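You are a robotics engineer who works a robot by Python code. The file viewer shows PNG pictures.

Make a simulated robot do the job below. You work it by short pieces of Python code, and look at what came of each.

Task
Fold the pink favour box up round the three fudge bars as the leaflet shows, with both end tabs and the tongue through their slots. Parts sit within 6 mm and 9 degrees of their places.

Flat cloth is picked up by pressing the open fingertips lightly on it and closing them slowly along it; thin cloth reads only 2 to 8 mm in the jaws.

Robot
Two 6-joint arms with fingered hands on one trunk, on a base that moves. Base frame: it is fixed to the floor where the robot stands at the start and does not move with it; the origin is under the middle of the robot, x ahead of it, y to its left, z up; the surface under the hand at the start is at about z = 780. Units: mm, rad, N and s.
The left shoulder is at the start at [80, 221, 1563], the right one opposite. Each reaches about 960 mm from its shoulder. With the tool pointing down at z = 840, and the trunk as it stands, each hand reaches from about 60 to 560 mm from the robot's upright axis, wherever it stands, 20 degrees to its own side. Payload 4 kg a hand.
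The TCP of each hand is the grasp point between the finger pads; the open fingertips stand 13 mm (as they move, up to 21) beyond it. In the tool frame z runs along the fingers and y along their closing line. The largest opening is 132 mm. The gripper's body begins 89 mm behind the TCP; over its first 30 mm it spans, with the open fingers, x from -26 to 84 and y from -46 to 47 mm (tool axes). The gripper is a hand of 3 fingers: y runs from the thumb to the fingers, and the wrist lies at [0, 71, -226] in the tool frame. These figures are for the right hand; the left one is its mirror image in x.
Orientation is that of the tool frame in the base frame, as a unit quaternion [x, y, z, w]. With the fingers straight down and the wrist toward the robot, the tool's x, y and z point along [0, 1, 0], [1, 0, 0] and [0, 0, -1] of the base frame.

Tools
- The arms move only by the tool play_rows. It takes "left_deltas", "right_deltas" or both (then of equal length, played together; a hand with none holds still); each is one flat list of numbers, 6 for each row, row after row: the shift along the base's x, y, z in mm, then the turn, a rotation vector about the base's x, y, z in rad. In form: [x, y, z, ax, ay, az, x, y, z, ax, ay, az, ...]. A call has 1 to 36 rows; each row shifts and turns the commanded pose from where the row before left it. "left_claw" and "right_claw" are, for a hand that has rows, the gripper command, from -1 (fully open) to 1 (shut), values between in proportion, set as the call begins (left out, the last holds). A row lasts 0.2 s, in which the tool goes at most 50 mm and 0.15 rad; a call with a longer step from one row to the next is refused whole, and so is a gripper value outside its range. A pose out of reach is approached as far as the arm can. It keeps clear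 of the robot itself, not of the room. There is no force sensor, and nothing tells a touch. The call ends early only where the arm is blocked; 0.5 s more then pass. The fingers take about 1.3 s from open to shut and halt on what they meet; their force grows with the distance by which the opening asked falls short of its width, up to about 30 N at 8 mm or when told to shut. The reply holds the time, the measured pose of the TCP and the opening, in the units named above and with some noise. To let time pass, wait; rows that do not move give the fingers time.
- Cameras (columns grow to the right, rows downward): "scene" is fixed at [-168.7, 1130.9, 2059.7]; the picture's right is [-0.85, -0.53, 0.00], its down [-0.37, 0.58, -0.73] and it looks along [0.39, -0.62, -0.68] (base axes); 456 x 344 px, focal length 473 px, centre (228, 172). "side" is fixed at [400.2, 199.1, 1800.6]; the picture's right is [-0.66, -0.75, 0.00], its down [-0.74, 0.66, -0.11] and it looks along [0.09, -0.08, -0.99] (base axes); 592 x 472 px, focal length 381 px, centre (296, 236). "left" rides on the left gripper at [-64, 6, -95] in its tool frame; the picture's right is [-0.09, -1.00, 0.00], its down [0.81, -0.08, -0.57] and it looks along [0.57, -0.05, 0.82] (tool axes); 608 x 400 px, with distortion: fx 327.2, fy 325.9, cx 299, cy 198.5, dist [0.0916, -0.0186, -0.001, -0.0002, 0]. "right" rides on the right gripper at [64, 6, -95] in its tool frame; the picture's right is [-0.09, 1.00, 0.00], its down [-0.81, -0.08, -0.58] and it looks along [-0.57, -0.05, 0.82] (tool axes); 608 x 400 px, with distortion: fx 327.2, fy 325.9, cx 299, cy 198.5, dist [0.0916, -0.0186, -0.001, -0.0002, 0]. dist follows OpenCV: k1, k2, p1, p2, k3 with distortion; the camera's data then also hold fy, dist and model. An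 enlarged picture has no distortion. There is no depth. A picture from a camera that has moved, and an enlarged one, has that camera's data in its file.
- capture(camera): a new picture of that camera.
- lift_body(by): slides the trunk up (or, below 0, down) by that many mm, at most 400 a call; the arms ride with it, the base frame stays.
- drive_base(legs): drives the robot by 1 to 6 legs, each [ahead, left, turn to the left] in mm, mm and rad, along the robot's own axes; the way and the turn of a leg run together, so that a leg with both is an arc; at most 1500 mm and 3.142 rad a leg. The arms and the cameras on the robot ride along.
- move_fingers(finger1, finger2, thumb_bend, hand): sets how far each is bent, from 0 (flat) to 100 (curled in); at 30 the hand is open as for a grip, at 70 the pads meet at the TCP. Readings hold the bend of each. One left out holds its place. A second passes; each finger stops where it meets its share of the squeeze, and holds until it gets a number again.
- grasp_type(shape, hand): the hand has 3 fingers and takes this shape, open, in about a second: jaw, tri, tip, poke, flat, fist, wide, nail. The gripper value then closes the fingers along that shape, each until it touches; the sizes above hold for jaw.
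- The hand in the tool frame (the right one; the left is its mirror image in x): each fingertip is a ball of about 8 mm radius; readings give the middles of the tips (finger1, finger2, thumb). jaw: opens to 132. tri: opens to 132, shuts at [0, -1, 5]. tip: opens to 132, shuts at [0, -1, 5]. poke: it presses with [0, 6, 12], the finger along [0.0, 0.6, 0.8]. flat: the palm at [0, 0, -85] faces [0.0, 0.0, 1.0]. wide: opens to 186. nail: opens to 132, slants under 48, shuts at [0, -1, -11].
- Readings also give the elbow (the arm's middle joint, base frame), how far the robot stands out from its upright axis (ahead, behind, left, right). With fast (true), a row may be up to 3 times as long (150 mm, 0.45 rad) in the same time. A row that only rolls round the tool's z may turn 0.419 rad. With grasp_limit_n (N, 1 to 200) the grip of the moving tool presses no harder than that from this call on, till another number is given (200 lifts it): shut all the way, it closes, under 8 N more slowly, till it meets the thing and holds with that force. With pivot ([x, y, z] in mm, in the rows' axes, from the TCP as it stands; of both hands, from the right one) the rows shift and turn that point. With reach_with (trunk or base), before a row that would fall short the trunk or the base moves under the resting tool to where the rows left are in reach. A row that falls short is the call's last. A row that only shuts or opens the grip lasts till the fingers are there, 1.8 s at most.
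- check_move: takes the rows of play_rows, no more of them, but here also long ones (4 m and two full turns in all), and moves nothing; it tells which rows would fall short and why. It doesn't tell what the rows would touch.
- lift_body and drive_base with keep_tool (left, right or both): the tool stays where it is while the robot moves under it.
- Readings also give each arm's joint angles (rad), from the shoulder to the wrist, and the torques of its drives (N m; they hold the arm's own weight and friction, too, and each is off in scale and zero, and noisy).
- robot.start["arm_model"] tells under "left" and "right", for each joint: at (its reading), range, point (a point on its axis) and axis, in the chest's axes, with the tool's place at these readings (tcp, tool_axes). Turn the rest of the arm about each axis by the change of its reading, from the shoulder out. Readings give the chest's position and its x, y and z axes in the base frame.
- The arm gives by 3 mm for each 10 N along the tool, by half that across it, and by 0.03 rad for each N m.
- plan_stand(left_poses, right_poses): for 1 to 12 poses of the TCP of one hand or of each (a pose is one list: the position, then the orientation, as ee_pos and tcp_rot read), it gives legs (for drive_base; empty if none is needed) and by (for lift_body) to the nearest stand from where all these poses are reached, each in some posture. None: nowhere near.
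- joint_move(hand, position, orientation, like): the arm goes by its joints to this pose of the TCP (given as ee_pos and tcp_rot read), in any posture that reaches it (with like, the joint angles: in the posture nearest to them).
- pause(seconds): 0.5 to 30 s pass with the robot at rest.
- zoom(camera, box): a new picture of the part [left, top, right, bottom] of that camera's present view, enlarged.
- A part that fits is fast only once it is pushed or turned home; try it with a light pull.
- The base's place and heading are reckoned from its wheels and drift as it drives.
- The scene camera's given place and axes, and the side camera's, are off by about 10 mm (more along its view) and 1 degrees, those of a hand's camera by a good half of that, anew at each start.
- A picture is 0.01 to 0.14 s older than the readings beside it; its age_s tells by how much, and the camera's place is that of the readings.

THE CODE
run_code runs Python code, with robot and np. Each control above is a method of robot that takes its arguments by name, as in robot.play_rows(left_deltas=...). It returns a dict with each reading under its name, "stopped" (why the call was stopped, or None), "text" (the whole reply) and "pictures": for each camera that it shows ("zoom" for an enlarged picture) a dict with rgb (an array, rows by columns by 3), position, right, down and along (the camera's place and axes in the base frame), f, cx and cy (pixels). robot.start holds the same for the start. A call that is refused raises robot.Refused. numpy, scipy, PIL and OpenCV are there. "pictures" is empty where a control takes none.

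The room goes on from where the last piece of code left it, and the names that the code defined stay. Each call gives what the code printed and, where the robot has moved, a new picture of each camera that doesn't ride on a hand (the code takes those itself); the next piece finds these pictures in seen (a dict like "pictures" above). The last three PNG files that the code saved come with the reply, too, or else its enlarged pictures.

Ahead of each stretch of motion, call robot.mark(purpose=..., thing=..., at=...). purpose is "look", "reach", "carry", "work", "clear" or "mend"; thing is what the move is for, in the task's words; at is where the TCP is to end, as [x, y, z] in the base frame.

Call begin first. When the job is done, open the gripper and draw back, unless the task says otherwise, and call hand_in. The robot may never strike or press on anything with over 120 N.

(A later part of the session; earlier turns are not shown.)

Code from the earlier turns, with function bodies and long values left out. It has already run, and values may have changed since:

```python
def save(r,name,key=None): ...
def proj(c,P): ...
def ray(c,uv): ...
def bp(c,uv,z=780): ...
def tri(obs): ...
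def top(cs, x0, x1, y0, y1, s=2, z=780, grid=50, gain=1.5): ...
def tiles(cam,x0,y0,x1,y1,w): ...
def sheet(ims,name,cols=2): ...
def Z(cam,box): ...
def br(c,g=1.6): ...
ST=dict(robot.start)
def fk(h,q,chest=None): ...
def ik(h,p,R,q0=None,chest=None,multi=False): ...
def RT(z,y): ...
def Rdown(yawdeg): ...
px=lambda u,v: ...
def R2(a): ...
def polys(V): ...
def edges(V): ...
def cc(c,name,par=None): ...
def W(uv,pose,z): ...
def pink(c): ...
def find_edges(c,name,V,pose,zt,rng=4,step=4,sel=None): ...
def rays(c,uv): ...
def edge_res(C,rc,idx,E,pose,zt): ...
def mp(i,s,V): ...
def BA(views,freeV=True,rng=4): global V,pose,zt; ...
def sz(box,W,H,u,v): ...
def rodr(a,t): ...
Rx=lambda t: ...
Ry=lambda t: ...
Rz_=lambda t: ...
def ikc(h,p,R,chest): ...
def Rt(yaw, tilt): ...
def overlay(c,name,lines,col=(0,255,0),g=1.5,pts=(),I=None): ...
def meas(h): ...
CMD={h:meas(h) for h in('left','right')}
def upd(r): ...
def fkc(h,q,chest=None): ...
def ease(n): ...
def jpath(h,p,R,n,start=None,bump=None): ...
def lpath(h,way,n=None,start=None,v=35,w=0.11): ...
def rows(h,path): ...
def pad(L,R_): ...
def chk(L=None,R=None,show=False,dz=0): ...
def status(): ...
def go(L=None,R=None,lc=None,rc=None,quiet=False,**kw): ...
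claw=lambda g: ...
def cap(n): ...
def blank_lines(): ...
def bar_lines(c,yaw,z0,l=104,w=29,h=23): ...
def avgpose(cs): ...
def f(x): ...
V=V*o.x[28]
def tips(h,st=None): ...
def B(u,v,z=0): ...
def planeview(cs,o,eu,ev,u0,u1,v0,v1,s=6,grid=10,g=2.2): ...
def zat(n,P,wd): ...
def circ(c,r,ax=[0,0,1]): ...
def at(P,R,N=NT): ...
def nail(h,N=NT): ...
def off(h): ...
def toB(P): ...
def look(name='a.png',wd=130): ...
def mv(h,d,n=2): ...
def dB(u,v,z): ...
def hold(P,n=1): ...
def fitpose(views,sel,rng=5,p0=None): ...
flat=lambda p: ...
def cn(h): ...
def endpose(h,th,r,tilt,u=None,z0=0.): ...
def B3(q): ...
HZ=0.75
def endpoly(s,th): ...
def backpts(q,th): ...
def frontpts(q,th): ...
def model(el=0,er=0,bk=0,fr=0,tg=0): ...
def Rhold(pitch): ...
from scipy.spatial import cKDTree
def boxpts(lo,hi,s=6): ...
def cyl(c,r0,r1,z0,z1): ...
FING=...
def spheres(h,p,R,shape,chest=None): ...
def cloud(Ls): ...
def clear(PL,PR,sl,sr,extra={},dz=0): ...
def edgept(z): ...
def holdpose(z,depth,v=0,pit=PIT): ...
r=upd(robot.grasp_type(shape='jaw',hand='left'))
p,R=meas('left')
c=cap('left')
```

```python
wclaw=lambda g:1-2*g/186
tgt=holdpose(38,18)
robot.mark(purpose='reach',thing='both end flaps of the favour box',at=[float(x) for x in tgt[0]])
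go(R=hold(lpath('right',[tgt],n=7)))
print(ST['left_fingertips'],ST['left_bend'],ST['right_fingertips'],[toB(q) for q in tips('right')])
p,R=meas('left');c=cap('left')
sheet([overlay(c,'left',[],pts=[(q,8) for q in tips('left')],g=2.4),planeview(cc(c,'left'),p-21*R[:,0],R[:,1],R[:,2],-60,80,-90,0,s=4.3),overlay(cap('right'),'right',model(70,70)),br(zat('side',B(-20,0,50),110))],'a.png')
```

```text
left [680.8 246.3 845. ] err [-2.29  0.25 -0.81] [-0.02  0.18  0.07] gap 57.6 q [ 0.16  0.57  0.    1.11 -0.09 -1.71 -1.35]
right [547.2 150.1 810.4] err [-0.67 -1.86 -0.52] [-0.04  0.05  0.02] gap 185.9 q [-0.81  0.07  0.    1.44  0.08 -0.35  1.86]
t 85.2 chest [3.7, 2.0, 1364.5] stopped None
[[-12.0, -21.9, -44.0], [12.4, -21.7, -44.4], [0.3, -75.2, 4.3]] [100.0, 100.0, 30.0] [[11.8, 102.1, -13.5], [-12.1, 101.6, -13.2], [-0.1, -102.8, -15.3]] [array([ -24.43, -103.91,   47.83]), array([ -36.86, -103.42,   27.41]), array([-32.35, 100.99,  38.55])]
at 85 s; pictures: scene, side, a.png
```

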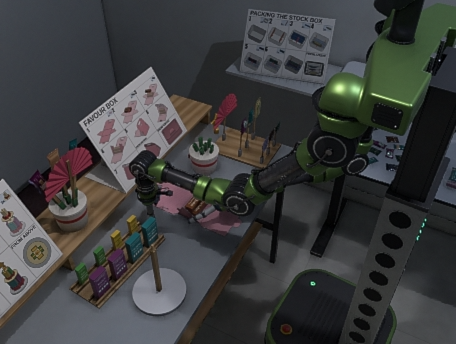

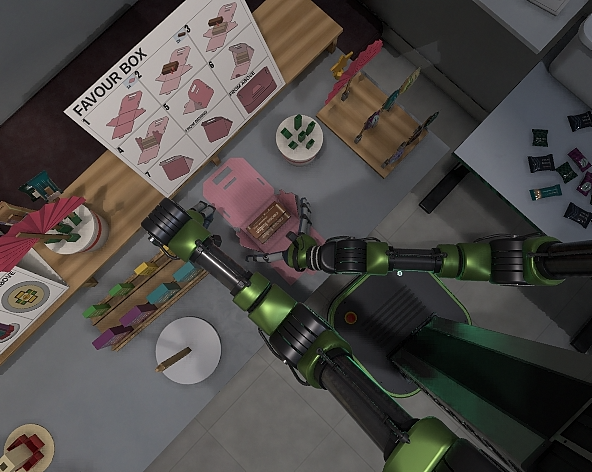

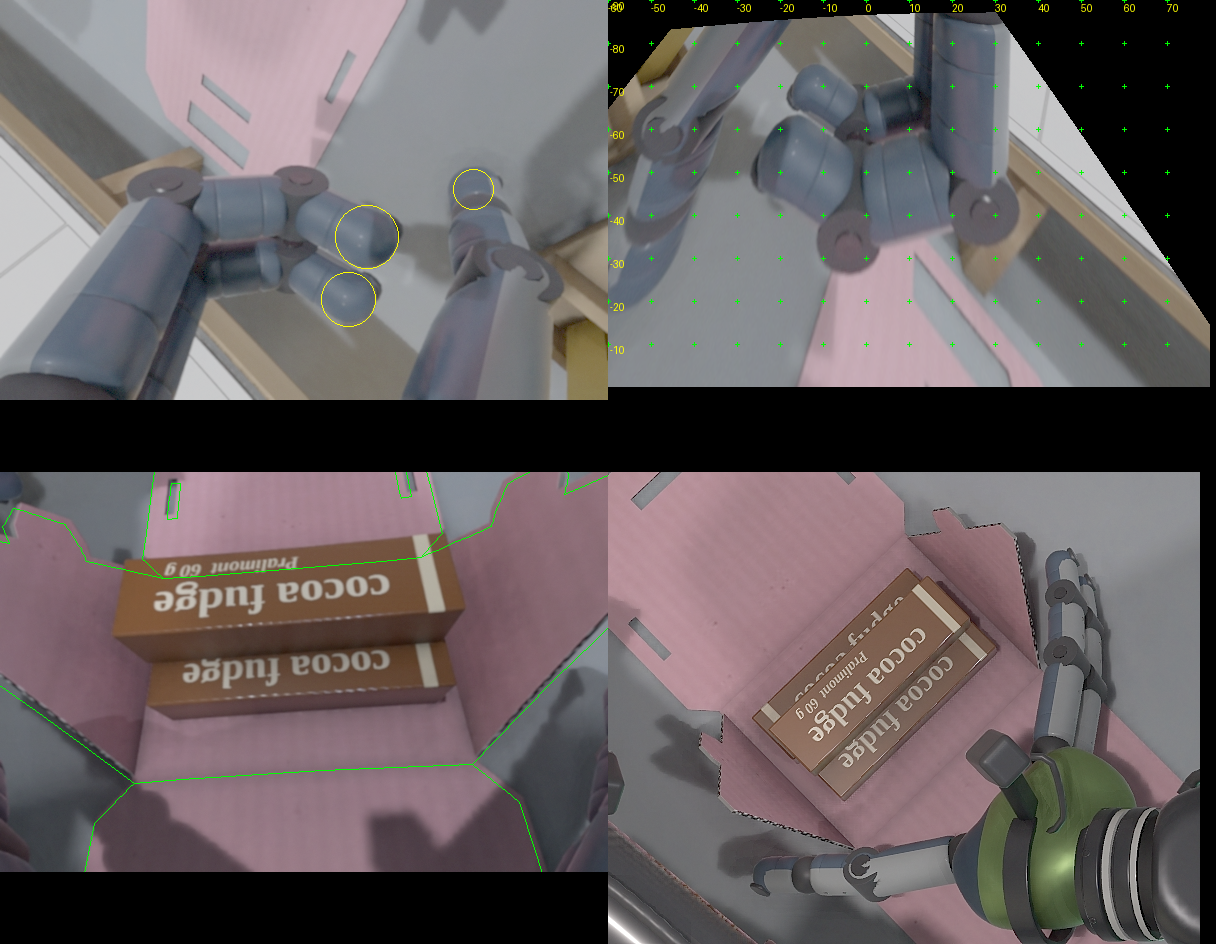

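```python
upd(robot.move_fingers(thumb_bend=44,hand='left'))
robot.mark(purpose='work',thing='both end flaps of the favour box',at=[float(x) for x in holdpose(38,15)[0]])
go(R=hold(lpath('right',[holdpose(38,18,v=1.2)],n=1),1),rc=wclaw(152),grasp_limit_n=7)
print(ST['left_fingertips'],ST['left_bend'],ST['right_fingertips'],[toB(q) for q in tips('right')])
p,R=meas('left');c=Z('left',[300,110,560,281])
sheet([overlay(c,'left',[],pts=[(q,8) for q in tips('left')],g=2.4),planeview(cc(c,'left'),p,R[:,1],R[:,2],-90,-10,-50,25,s=6),overlay(cap('right'),'right',model(80,80)),overlay(zat('side',B(-20,0,50),110),'side',model(80,80))],'a.png')
```

```text
left [680.8 246.3 845. ] err [-2.29  0.25 -0.81] [-0.02  0.18  0.07] gap 42.6 q [ 0.16  0.57  0.    1.11 -0.09 -1.71 -1.35]
right [546.8 153.4 809.4] err [-1.    0.24 -1.52] [-0.04  0.05  0.02] gap 156.1 q [-0.81  0.07  0.    1.43  0.08 -0.35  1.87]
t 87.3 chest [3.6, 2.0, 1364.5] stopped None
[[-12.0, -21.9, -44.0], [12.4, -21.7, -44.4], [-0.1, -52.1, 4.5]] [100.0, 100.0, 44.0] [[11.8, 83.0, -1.4], [-12.0, 82.0, 0.7], [-0.1, -84.3, -1.4]] [array([-14.39, -81.49,  40.39]), array([-25.24, -80.51,  19.11]), array([-20.77,  85.8 ,  30.19])]
at 88 s; pictures: scene, side, a.png
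```

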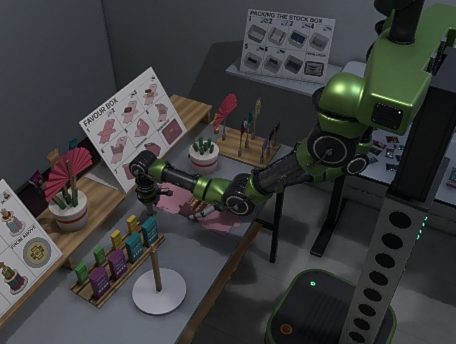

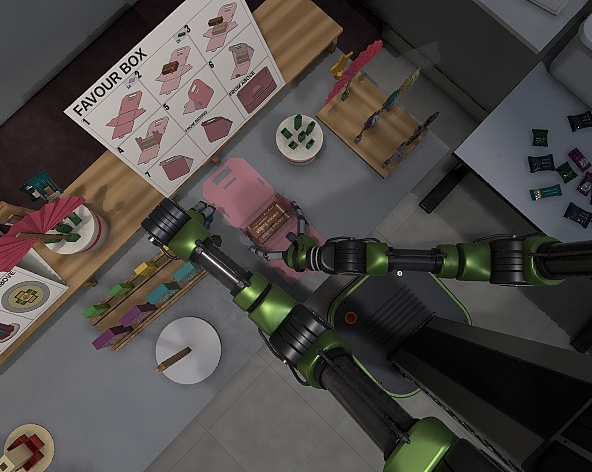

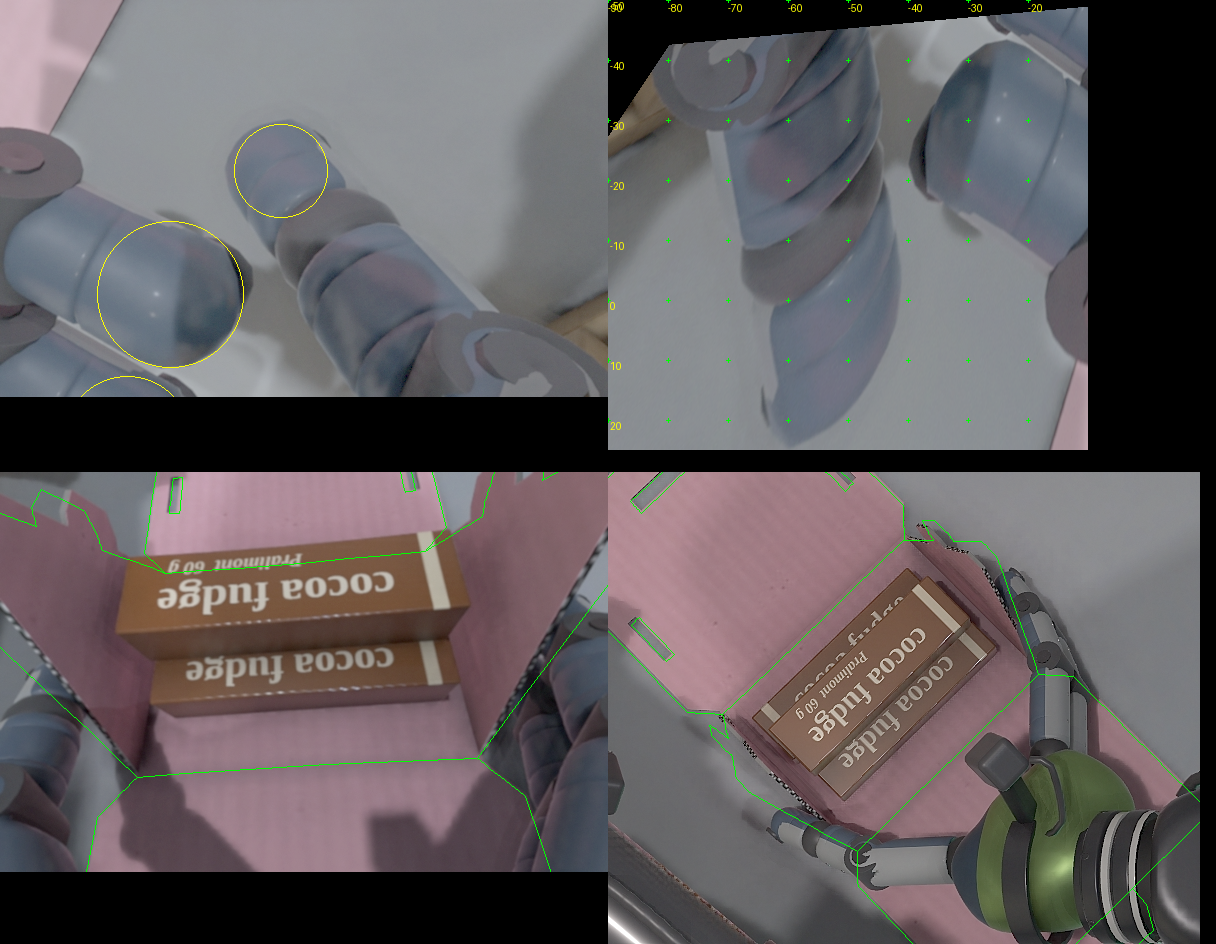

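```python
upd(robot.pause(seconds=0.5));print(ST['right_finger_gap'],ST['right_fingertips'],[toB(q) for q in tips('right')])
tp=[(q,8) for q in tips('right')]
sheet([overlay(cap('right'),'right',model(90,90),pts=tp),overlay(zat('side',B(-10,0,40),90),'side',model(90,90),pts=tp),overlay(zat('side',B(-10,64,40),50),'side',model(90,90)[:1],pts=tp),overlay(zat('side',B(-10,-64,40),50),'side',model(90,90)[1:2],pts=tp)],'a.png')
```

```text
132.9 [[11.9, 74.4, 4.4], [-11.6, 74.4, 3.8], [0.2, -77.7, 3.6]] [array([ -9.99, -72.85,  37.92]), array([-22.97, -72.89,  18.32]), array([-16.79,  79.23,  28.06])]
at 89 s; pictures: scene, side, a.png
```

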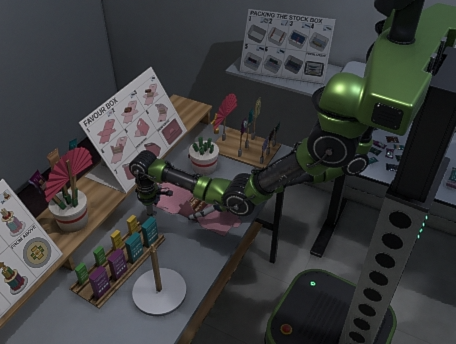

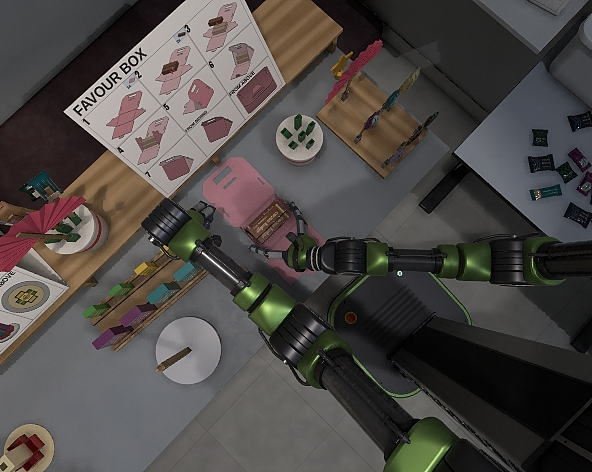

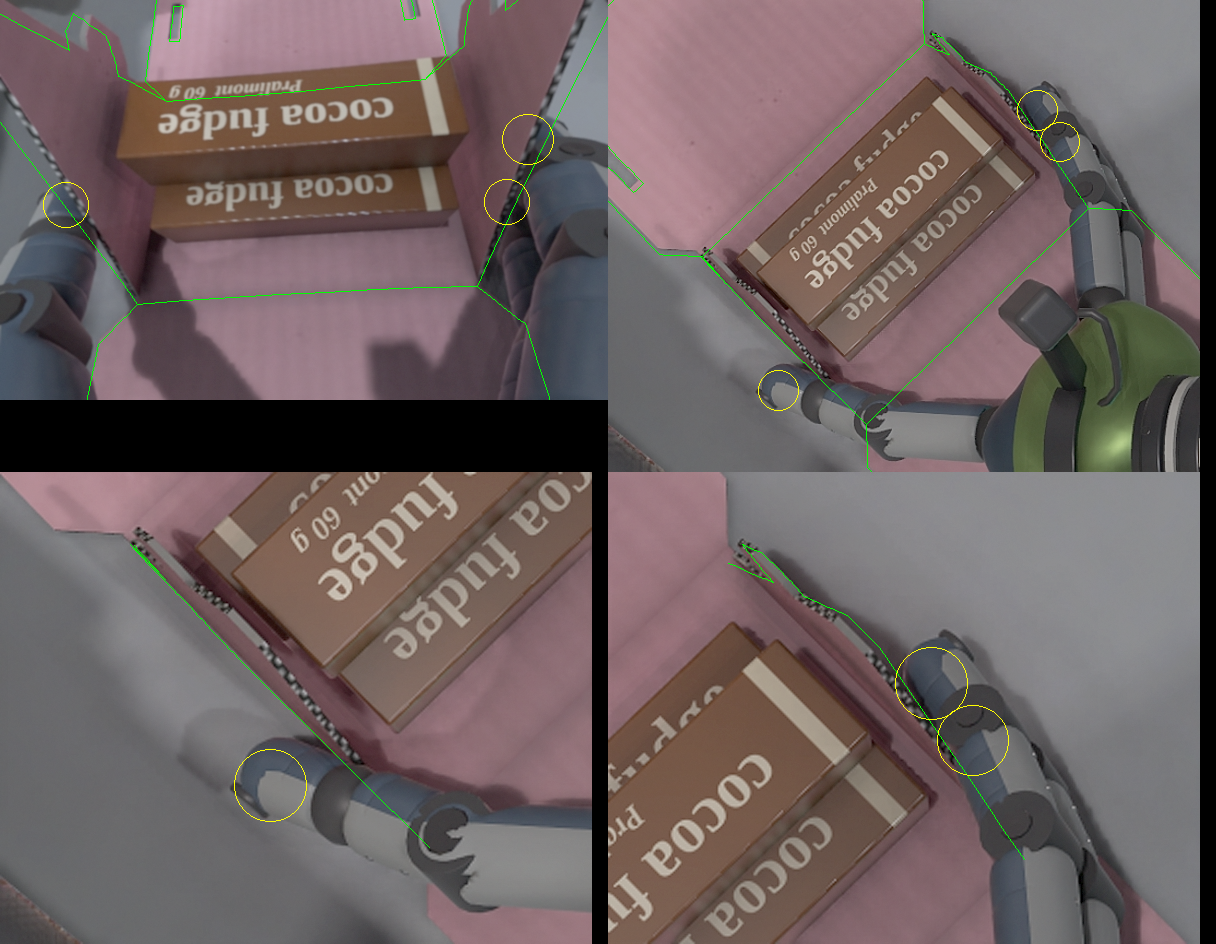

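```python
print(ST['right_bend'],ST['right_shape'])
V[22:26]=[[115.3,-61.3],[115.3,-66.8],[88.9,-66.8],[88.9,-61.3]]
FING['point']=([(24,-100),(28,-41),(-4,-34),(-22,-44)],[(-24,-100),(-59,-48),(-54,-16),(-52,4.5)])
NP=np.array([0,-59.0,13.0])
HB=-72
def backpose(th,v,tilt,r=88,head=HB,dn=0.,N=NP):
    t=np.radians(th)
    return at(B(49.1+r*np.cos(t)+dn*np.sin(t),v,HZ+r*np.sin(t)-dn*np.cos(t)),Rt(head,tilt),N)
PL=lpath('left',[at(B(134,86,20),Rt(HB,45),NP),backpose(0,83,47,dn=-4)],n=10)
ends100={'ends':cloud(model(100,100)[:2])}
clear(PL,None,'point','open',ends100)
ph1=[backpose(th,75,np.interp(th,[10,70],[47,60])) for th in np.linspace(0,85,18)]
clear(ph1,None,'point','open',ends100)
print(toB(nail('left',NP)))
```

```text
[29.0, 30.0, 29.0] wide
{'l-table': (7, 9, 'thumb'), 'r-ends': (-4, 9, 'fing'), 'r-table': (10, 9, 'fing')}
  left min [  0.15   0.6    0.     0.86  -0.07  -1.69  -1.44 655.94] max [  0.17   0.67   0.     1.07   0.12  -1.51  -1.35 683.63]
  right min [ -0.8    0.08   0.     1.42   0.1   -0.35   1.84 594.19] max [ -0.8    0.08   0.     1.42   0.1   -0.35   1.84 594.19]
{'l-table': (3, 0, 'thumb'), 'r-ends': (-4, 17, 'fing'), 'r-table': (10, 17, 'fing')}
  left min [  0.16   0.4    0.     0.85   0.12  -1.85  -1.44 581.19] max [  0.28   0.67   0.     1.48   0.36  -1.5   -1.42 684.76]
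  right min [ -0.8    0.08   0.     1.42   0.1   -0.35   1.84 594.19] max [ -0.8    0.08   0.     1.42   0.1   -0.35   1.84 594.19]
[106.27 125.1   20.74]
at 89 s; pictures: none, as the robot has not moved
```

```python
robot.mark(purpose='reach',thing='handle wall of the favour box',at=[float(x) for x in PL[-1][0]])
go(hold(PL),None,rc=wclaw(115),grasp_limit_n=12)
print(ST['right_finger_gap'],ST['right_fingertips'],ST['right_bend'],toB(nail('left',NP)),ST['left_joint torques'],ST['right_joint torques'])
def sidefit(sel,p0=None,rng=5):
    return fitpose([('side',c) for c in tiles('side',195,150,340,295,100)],sel,rng,p0)
flatback=lambda p:(p[0]>55 or p[0]<-55) and abs(p[1])<77
po=sidefit(flatback)
tp=[(q,8) for q in tips('right')]
sheet([overlay(cap('right'),'right',model(102,102),pts=tp),overlay(zat('side',B(-10,0,40),90),'side',model(102,102)),overlay(cap('left'),'left',model(102,102),pts=[(tips('left')[2],8),(nail('left',NP),1)]),br(zat('left',nail('left',NP),130),2.2)],'a.png')
```

```text
left [705.9 215.6 833.8] err [-1.94  0.88 -2.78] [-0.17  0.04  0.04] gap 42.6 q [ 0.18  0.65  0.    0.9   0.12 -1.53 -1.44]
right [547.  152.9 809.5] err [-0.8  -0.26 -1.42] [-0.18 -0.06 -0.19] gap 125.6 q [-0.81  0.07  0.    1.43  0.07 -0.35  1.87]
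t 91.5 chest [3.6, 1.7, 1363.7] stopped None
125.6 [[11.7, 64.0, 7.1], [-12.1, 68.5, 6.3], [-0.3, -69.6, 6.4]] [35.0, 33.0, 32.0] [135.15  83.84   1.9 ] [2.7, 21.03, 1.57, 5.93, 0.26, 0.05, 0.37] [-1.19, 11.0, 0.01, 6.68, -0.2, 0.96, -0.26]
fit [569.19 152.42] 2.67 n 185 rms 0.28
at 92 s; pictures: scene, side, a.png
```

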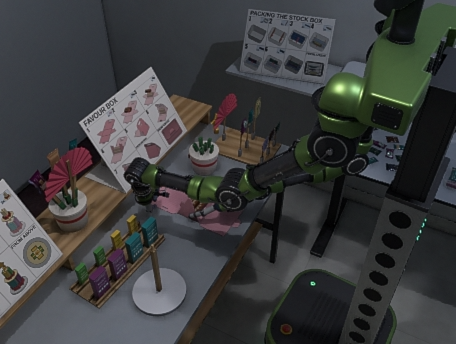

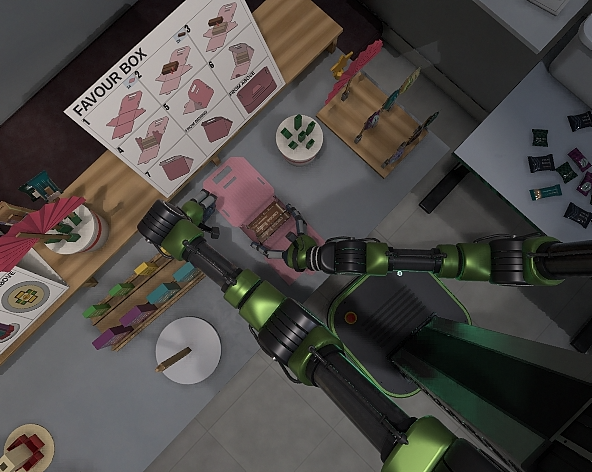

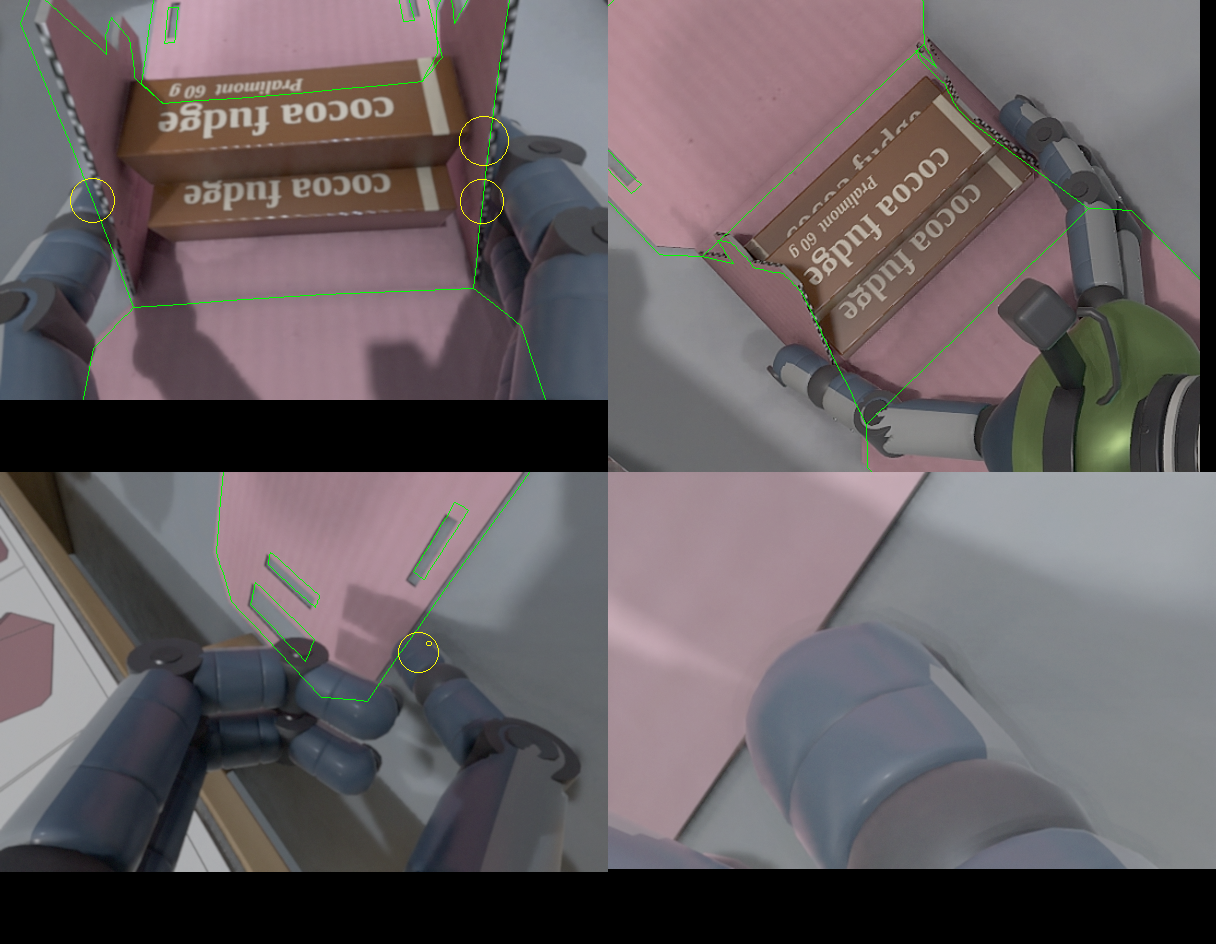

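```python
pose=fitpose([('side',c) for c in tiles('side',195,150,340,295,100)]+[('left',Z('left',[200,0,540,224]))],flatback,4,po)
def rep(h='left',N=None):
    print(h,'tip',toB(nail(h,NP if N is None else N)),'err',off(h),'f',ST[h+'_fingertips'][2],'tq',ST[h+'_joint torques'])
rep()
robot.mark(purpose='reach',thing='handle wall of the favour box',at=[float(x) for x in backpose(0,80,47,r=86,dn=1)[0]])
go(hold([backpose(0,80.5,47,r=86,dn=-1.5),backpose(0,80,47,r=86,dn=0.75)],3),quiet=True);rep()
```

```text
fit [569.1  152.47] 2.68 n 270 rms 0.31
left tip [131.42  86.15   1.9 ] err [-1.94  0.88 -2.78] f [-0.1, -52.1, 4.5] tq [2.7, 21.03, 1.57, 5.93, 0.26, 0.05, 0.37]
left tip [133.99  80.14  -0.97] err [-1.    0.03 -1.03] f [-0.1, -52.1, 4.5] tq [2.81, 19.89, 1.15, 4.64, -0.03, 0.02, 0.41]
at 93 s; pictures: scene, side, 346_zoom.png, 347_zoom.png, 348_zoom.png
```

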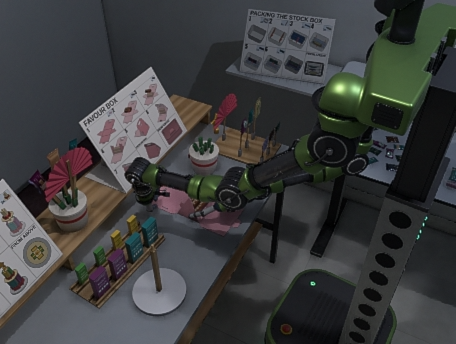

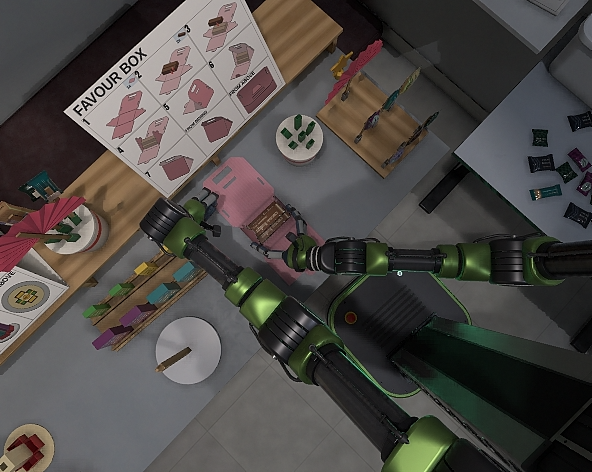

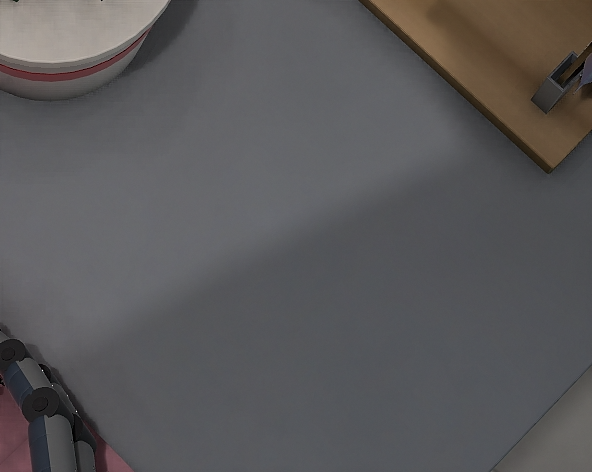

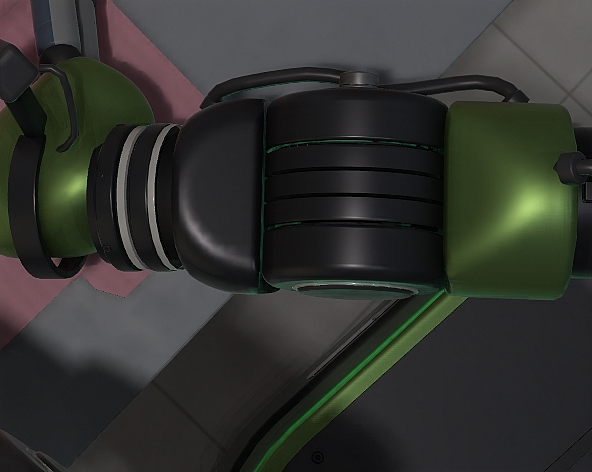

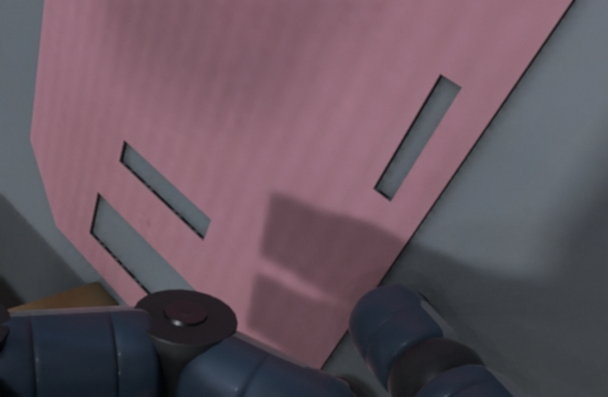

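```python
robot.mark(purpose='work',thing='handle wall of the favour box',at=[float(x) for x in backpose(0,75,47,r=86)[0]])
go(hold([backpose(0,v,47,r=86,dn=0.55) for v in(78.5,76.5,74.5)],2),quiet=True);rep()
c=Z('left',[200,0,540,224])
po=fitpose([('left',c)],flatback,4);print(ST['right_joint torques'])
sheet([overlay(c,'left',model()),br(zat('left',nail('left',NP),100),2.2),br(zat('scene',nail('left',NP),40),2.2),br(zat('side',nail('left',NP),50),2.2)],'a.png')
```

```text
left tip [134.54  76.86  -1.09] err [-0.56  2.12 -1.43] f [0.1, -52.8, 2.6] tq [1.14, 18.53, 1.09, 4.25, 0.64, -0.07, 0.36]
fit [567.8  153.05] 1.83 n 77 rms 0.57
[-1.05, 10.63, 0.03, 5.22, 0.06, 0.74, -0.22]
at 95 s; pictures: scene, side, a.png
```

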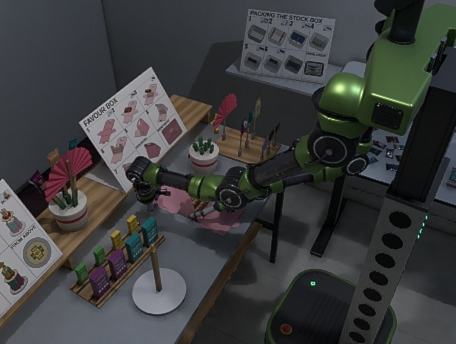

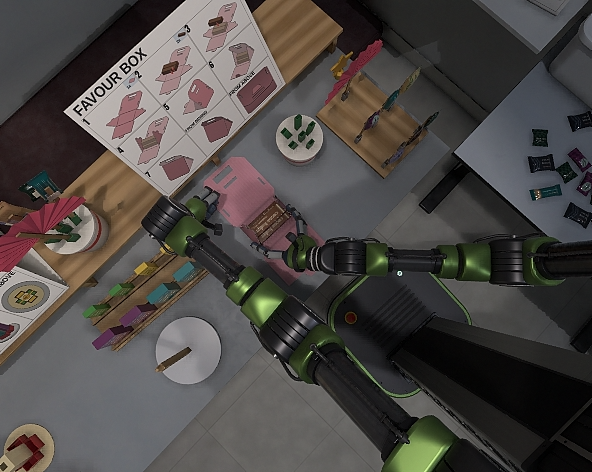

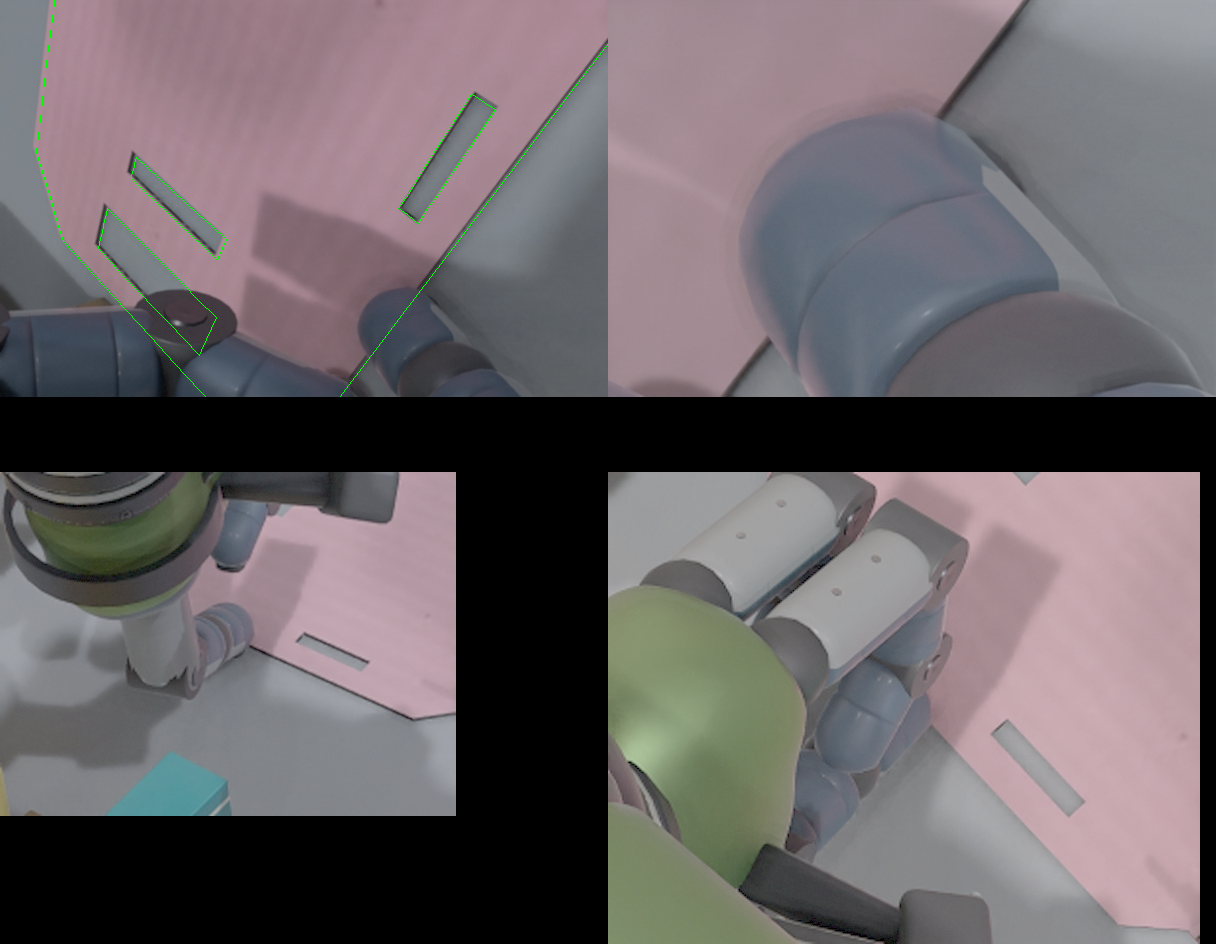

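```python
go(hold([backpose(th,v,47,r=86,dn=0.55) for th,v in[(0,73.3),(1,73),(3,73),(6,73),(10,73)]],1),quiet=True);rep()
c=Z('left',[200,0,540,224]);print(ST['right_joint torques'])
sheet([overlay(c,'left',model(bk=10)),br(zat('left',nail('left',NP),100),2.2),br(zat('scene',nail('left',NP),40),2.2),overlay(zat('side',B(0,0),140),'side',model(102,102,10))],'a.png')
```

```text
left tip [132.89  73.68  12.23] err [-0.92  0.58 -2.97] f [0.1, -52.6, 3.4] tq [2.94, 21.07, 1.48, 6.1, 0.38, -0.06, 0.38]
[-1.18, 9.99, 0.23, 5.42, 0.14, 0.69, -0.23]
at 96 s; pictures: scene, side, a.png
```

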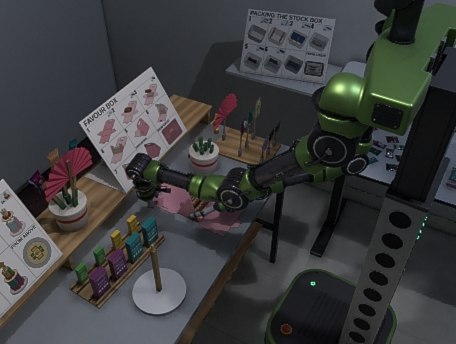

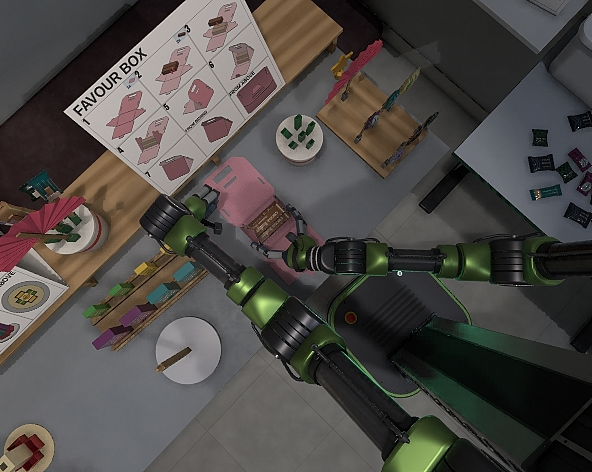

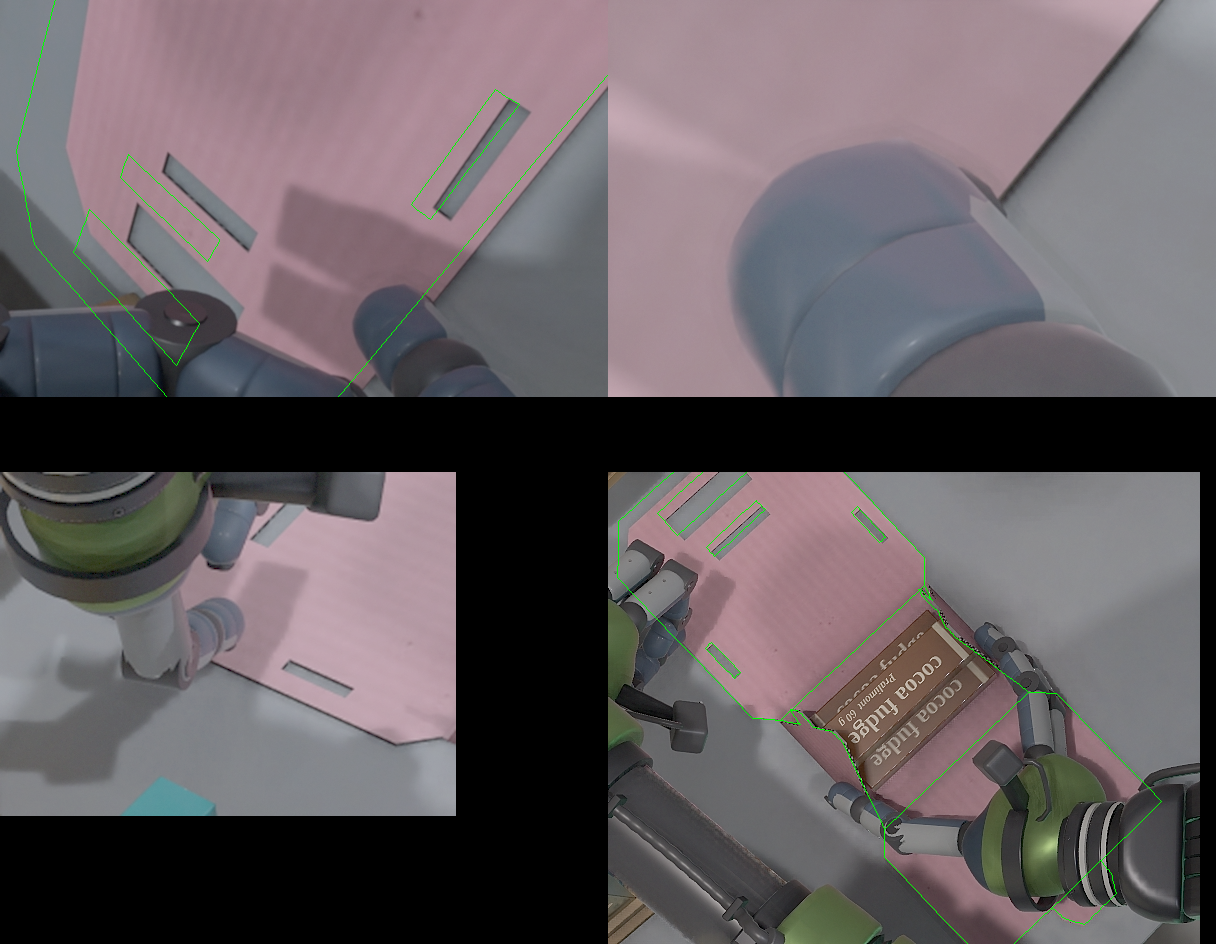

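```python
c=Z('left',[200,0,540,224]);Tn=[Z('side',[195,150,295,230]),Z('side',[250,215,350,295])]
po=fitpose([('side',x) for x in Tn],flatback,4);po2=fitpose([('left',c)],flatback,4)
HB=-76
PL=lpath('left',[backpose(5,80,53,r=92,head=-74),backpose(0,82,60,r=98,dn=-3,head=HB),backpose(0,80.5,60,r=98,dn=0.55,head=HB)],n=7)
clear(PL,None,'point','open',ends100)
ph1=[backpose(th,72,60,r=98,head=HB) for th in np.linspace(0,85,18)]
clear(ph1,None,'point','open',ends100)
sheet([br(zat('side',tips('right')[2],30),2.2),br(zat('side',tips('right')[0],30),2.2),br(zat('left',tips('left')[0],100),2.4),br(zat('scene',tips('right')[2],30),2.2)],'a.png')
```

```text
fit [569.11 152.48] 2.24 n 189 rms 0.38
fit [569.38 153.62] 2.12 n 81 rms 0.42
{'l-rack': (38, 6, 'thumb'), 'l-wafer': (30, 6, 'palm'), 'l-yellow': (13, 6, 'palm'), 'l-shelf': (34, 6, 'fing'), 'l-table': (2, 6, 'thumb'), 'r-ends': (-4, 6, 'fing'), 'r-table': (10, 6, 'fing')}
  left min [  0.17   0.67   0.     0.51   0.14  -1.53  -1.67 680.63] max [  0.25   0.81   0.     0.88   0.36  -1.34  -1.43 713.16]
  right min [ -0.8    0.08   0.     1.42   0.1   -0.35   1.84 594.24] max [ -0.8    0.08   0.     1.42   0.1   -0.35   1.84 594.24]
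{'l-wafer': (33, 0, 'palm'), 'l-yellow': (19, 0, 'palm'), 'l-shelf': (33, 0, 'fing'), 'l-table': (3, 0, 'thumb'), 'r-ends': (-4, 17, 'fing'), 'r-table': (10, 17, 'fing')}
  left min [  0.24   0.44   0.     0.54   0.35  -1.87  -1.65 588.56] max [  0.27   0.8    0.     1.44   0.37  -1.35  -1.49 711.41]
  right min [ -0.8    0.08   0.     1.42   0.1   -0.35   1.84 594.24] max [ -0.8    0.08   0.     1.42   0.1   -0.35   1.84 594.24]
at 96 s; pictures: a.png
```

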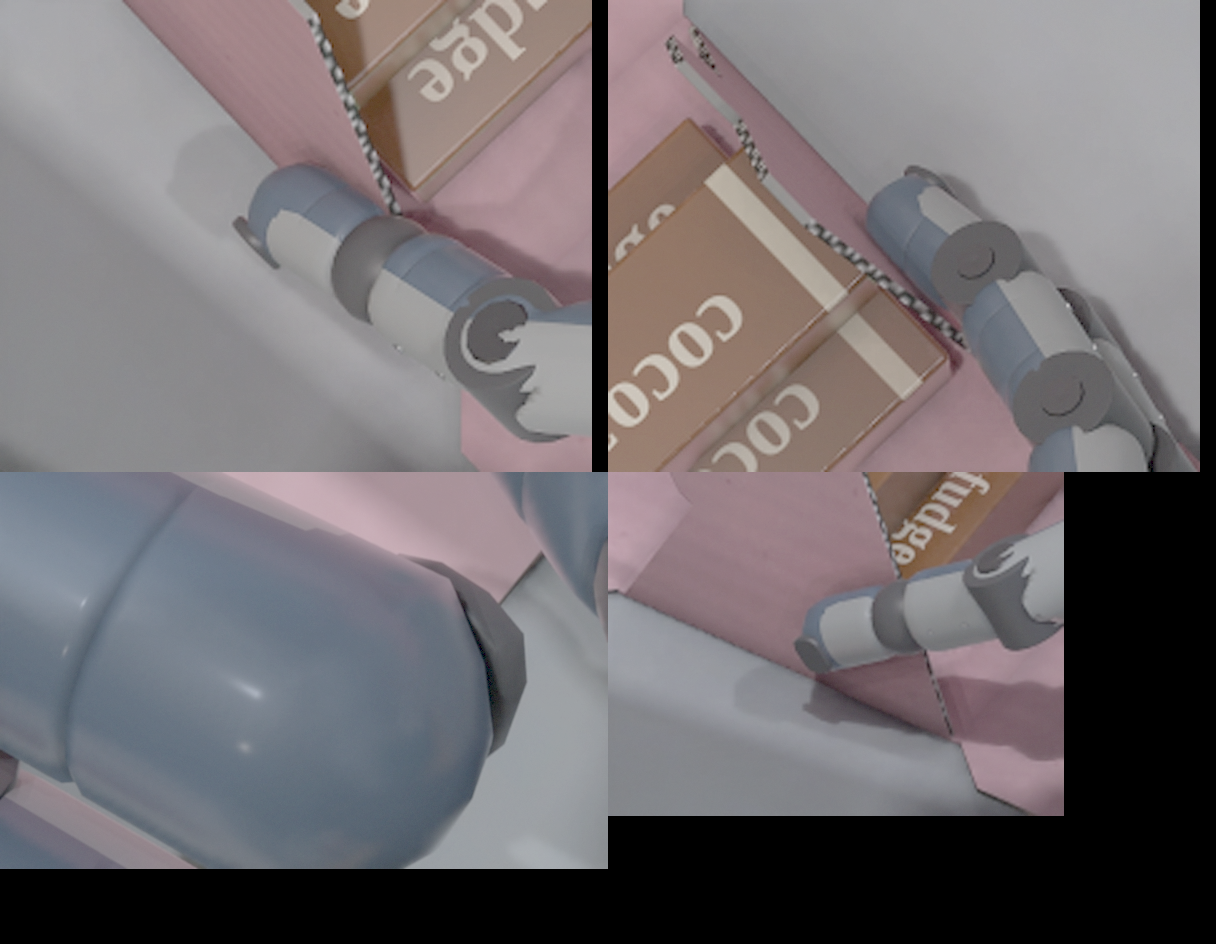

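```python
pose=np.array([569.2,152.8,np.radians(2.2)]);pose_old=pose.copy()
NB=np.array([0,-52.0,4.5])
newpose=np.array([525.,136.,np.radians(3.6)])
def carried(po,dz):
    p,R=CMDR0;Rz=Rz_(po[2]-pose_old[2]);c0=np.r_[pose_old[:2],0];return (np.r_[po[:2],dz]+Rz@(p-c0),Rz@R)
CMDR0=CMD['right']
mid=lambda s:pose_old+(newpose-pose_old)*s
PRa=lpath('right',[carried(mid(0.05),5),carried(mid(0.8),8),carried(mid(1),22),carried(mid(1),38)],n=12)
pose=newpose
def ballpose(u,v,z,tilt,head): return at(B(u,v,z),Rt(head,tilt),NB)
def wallball(th,r,v,tilt,head,dn=9.5): return backpose(th,v,tilt,r=r,head=head,dn=dn,N=NB)
PLa=lpath('left',[ballpose(160,95,24,56,-80)],n=6)
PLb=lpath('left',[ballpose(160,58,25,58,-80)],start=PLa[-1],n=5)
ths=np.linspace(20,118,21)
PLc=[wallball(th,np.interp(th,[20,70,110],[113,112,100]),np.interp(th,[20,110],[58,52]),np.interp(th,[20,60,110],[58,66,62]),np.interp(th,[20,110],[-80,-88])) for th in ths]
clear(PLa,PRa,'point','open');clear(PLb,[PRa[-1]],'point','open')
clear(PLc,[carried(mid(1),0)],'point','open',{'ends':cloud(model(90,90)[:2])})
for th,ps in list(zip(ths,PLc))[::2]:
    C,r,nm,q,D=spheres('left',*ps,'point');m=np.array([n!='thumb' for n in nm])
    t=cKDTree(cloud(model(90,90,th)[2:3]));Cr=spheres('right',*carried(mid(1),0),'open')
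    print(round(th),(t.query(C)[0]-r)[m].min().round(),(t.query(Cr[0])[0]-Cr[1]).min().round(),q[5].round(2),end=' | ')
pose=pose_old
```

```text
{'l-wafer': (20, 5, 'palm'), 'l-yellow': (35, 11, 'palm'), 'l-table': (16, 11, 'thumb'), 'r-table': (13, 0, 'fing')}
  left min [  0.16   0.65   0.     0.88   0.14  -1.55  -1.64 677.7 ] max [  0.24   0.66   0.     0.91   0.28  -1.54  -1.44 681.38]
  right min [ -0.84  -0.05   0.     1.43   0.04  -0.47   1.84 535.97] max [ -0.8    0.08   0.     1.68   0.1   -0.36   1.91 590.96]
{'l-wafer': (23, 0, 'palm'), 'l-yellow': (37, 0, 'palm'), 'l-table': (16, 1, 'thumb')}
  left min [  0.19   0.63   0.     0.88   0.28  -1.54  -1.64 678.48] max [  0.23   0.64   0.     0.9    0.31  -1.54  -1.6  680.9 ]
  right min [ -0.84  -0.05   0.     1.68   0.04  -0.47   1.91 535.97] max [ -0.84  -0.05   0.     1.68   0.04  -0.47   1.91 535.97]
{'l-ends': (2, 20, 'thumb'), 'l-table': (22, 0, 'thumb'), 'r-ends': (-7, 20, 'fing'), 'r-table': (10, 20, 'fing')}
  left min [  0.19   0.25   0.     0.93   0.31  -1.97  -1.63 538.34] max [  0.25   0.62   0.     1.67   0.46  -1.56  -1.59 674.54]
  right min [ -0.84  -0.04   0.     1.56   0.05  -0.36   1.89 564.59] max [ -0.84  -0.04   0.     1.56   0.05  -0.36   1.89 564.59]
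20 28.0 62.0 -1.56 | 30 24.0 62.0 -1.62 | 40 20.0 62.0 -1.68 | 49 17.0 62.0 -1.74 | 59 14.0 61.0 -1.79 | 69 12.0 60.0 -1.85 | 79 11.0 56.0 -1.89 | 89 6.0 51.0 -1.93 | 98 5.0 44.0 -1.95 | 108 10.0 35.0 -1.96 | 118 17.0 25.0 -1.97 |
at 96 s; pictures: none, as the robot has not moved
```

```python
robot.mark(purpose='mend',thing='favour box, lifted to get under the handle wall',at=[float(x) for x in PRa[-1][0]])
go(hold(PLa),hold(PRa))
pose=newpose.copy()
def lifted(Ls,dz): return [x+[0,0,dz] for x in Ls]
M=lifted(model(102,102),38)
sheet([overlay(cap('left'),'left',M,pts=[(tips('left')[2],8)]),overlay(cap('right'),'right',M),overlay(zat('scene',B(60,0,30),120),'scene',M),overlay(zat('side',B(20,0,30),170),'side',M)],'a.png')
print(toB(tips('left')[2]),ST['right_fingertips'])
```

```text
left [682.8 218.2 847.8] err [-0.32  2.3  -1.64] [-0.02  0.15  0.05] gap 43.1 q [ 0.24  0.62  0.    0.92  0.28 -1.56 -1.64]
right [503.  136.1 846.5] err [-0.6   0.27 -2.42] [-0.1  0.2 -0.1] gap 124.9 q [-0.85 -0.06  0.    1.68  0.02 -0.47  1.93]
t 99.0 chest [3.7, 1.9, 1363.7] stopped None
[158.71  97.97  23.37] [[12.3, 63.3, 8.6], [-12.4, 66.3, 6.0], [-0.3, -69.6, 6.4]]
at 99 s; pictures: scene, side, a.png
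```

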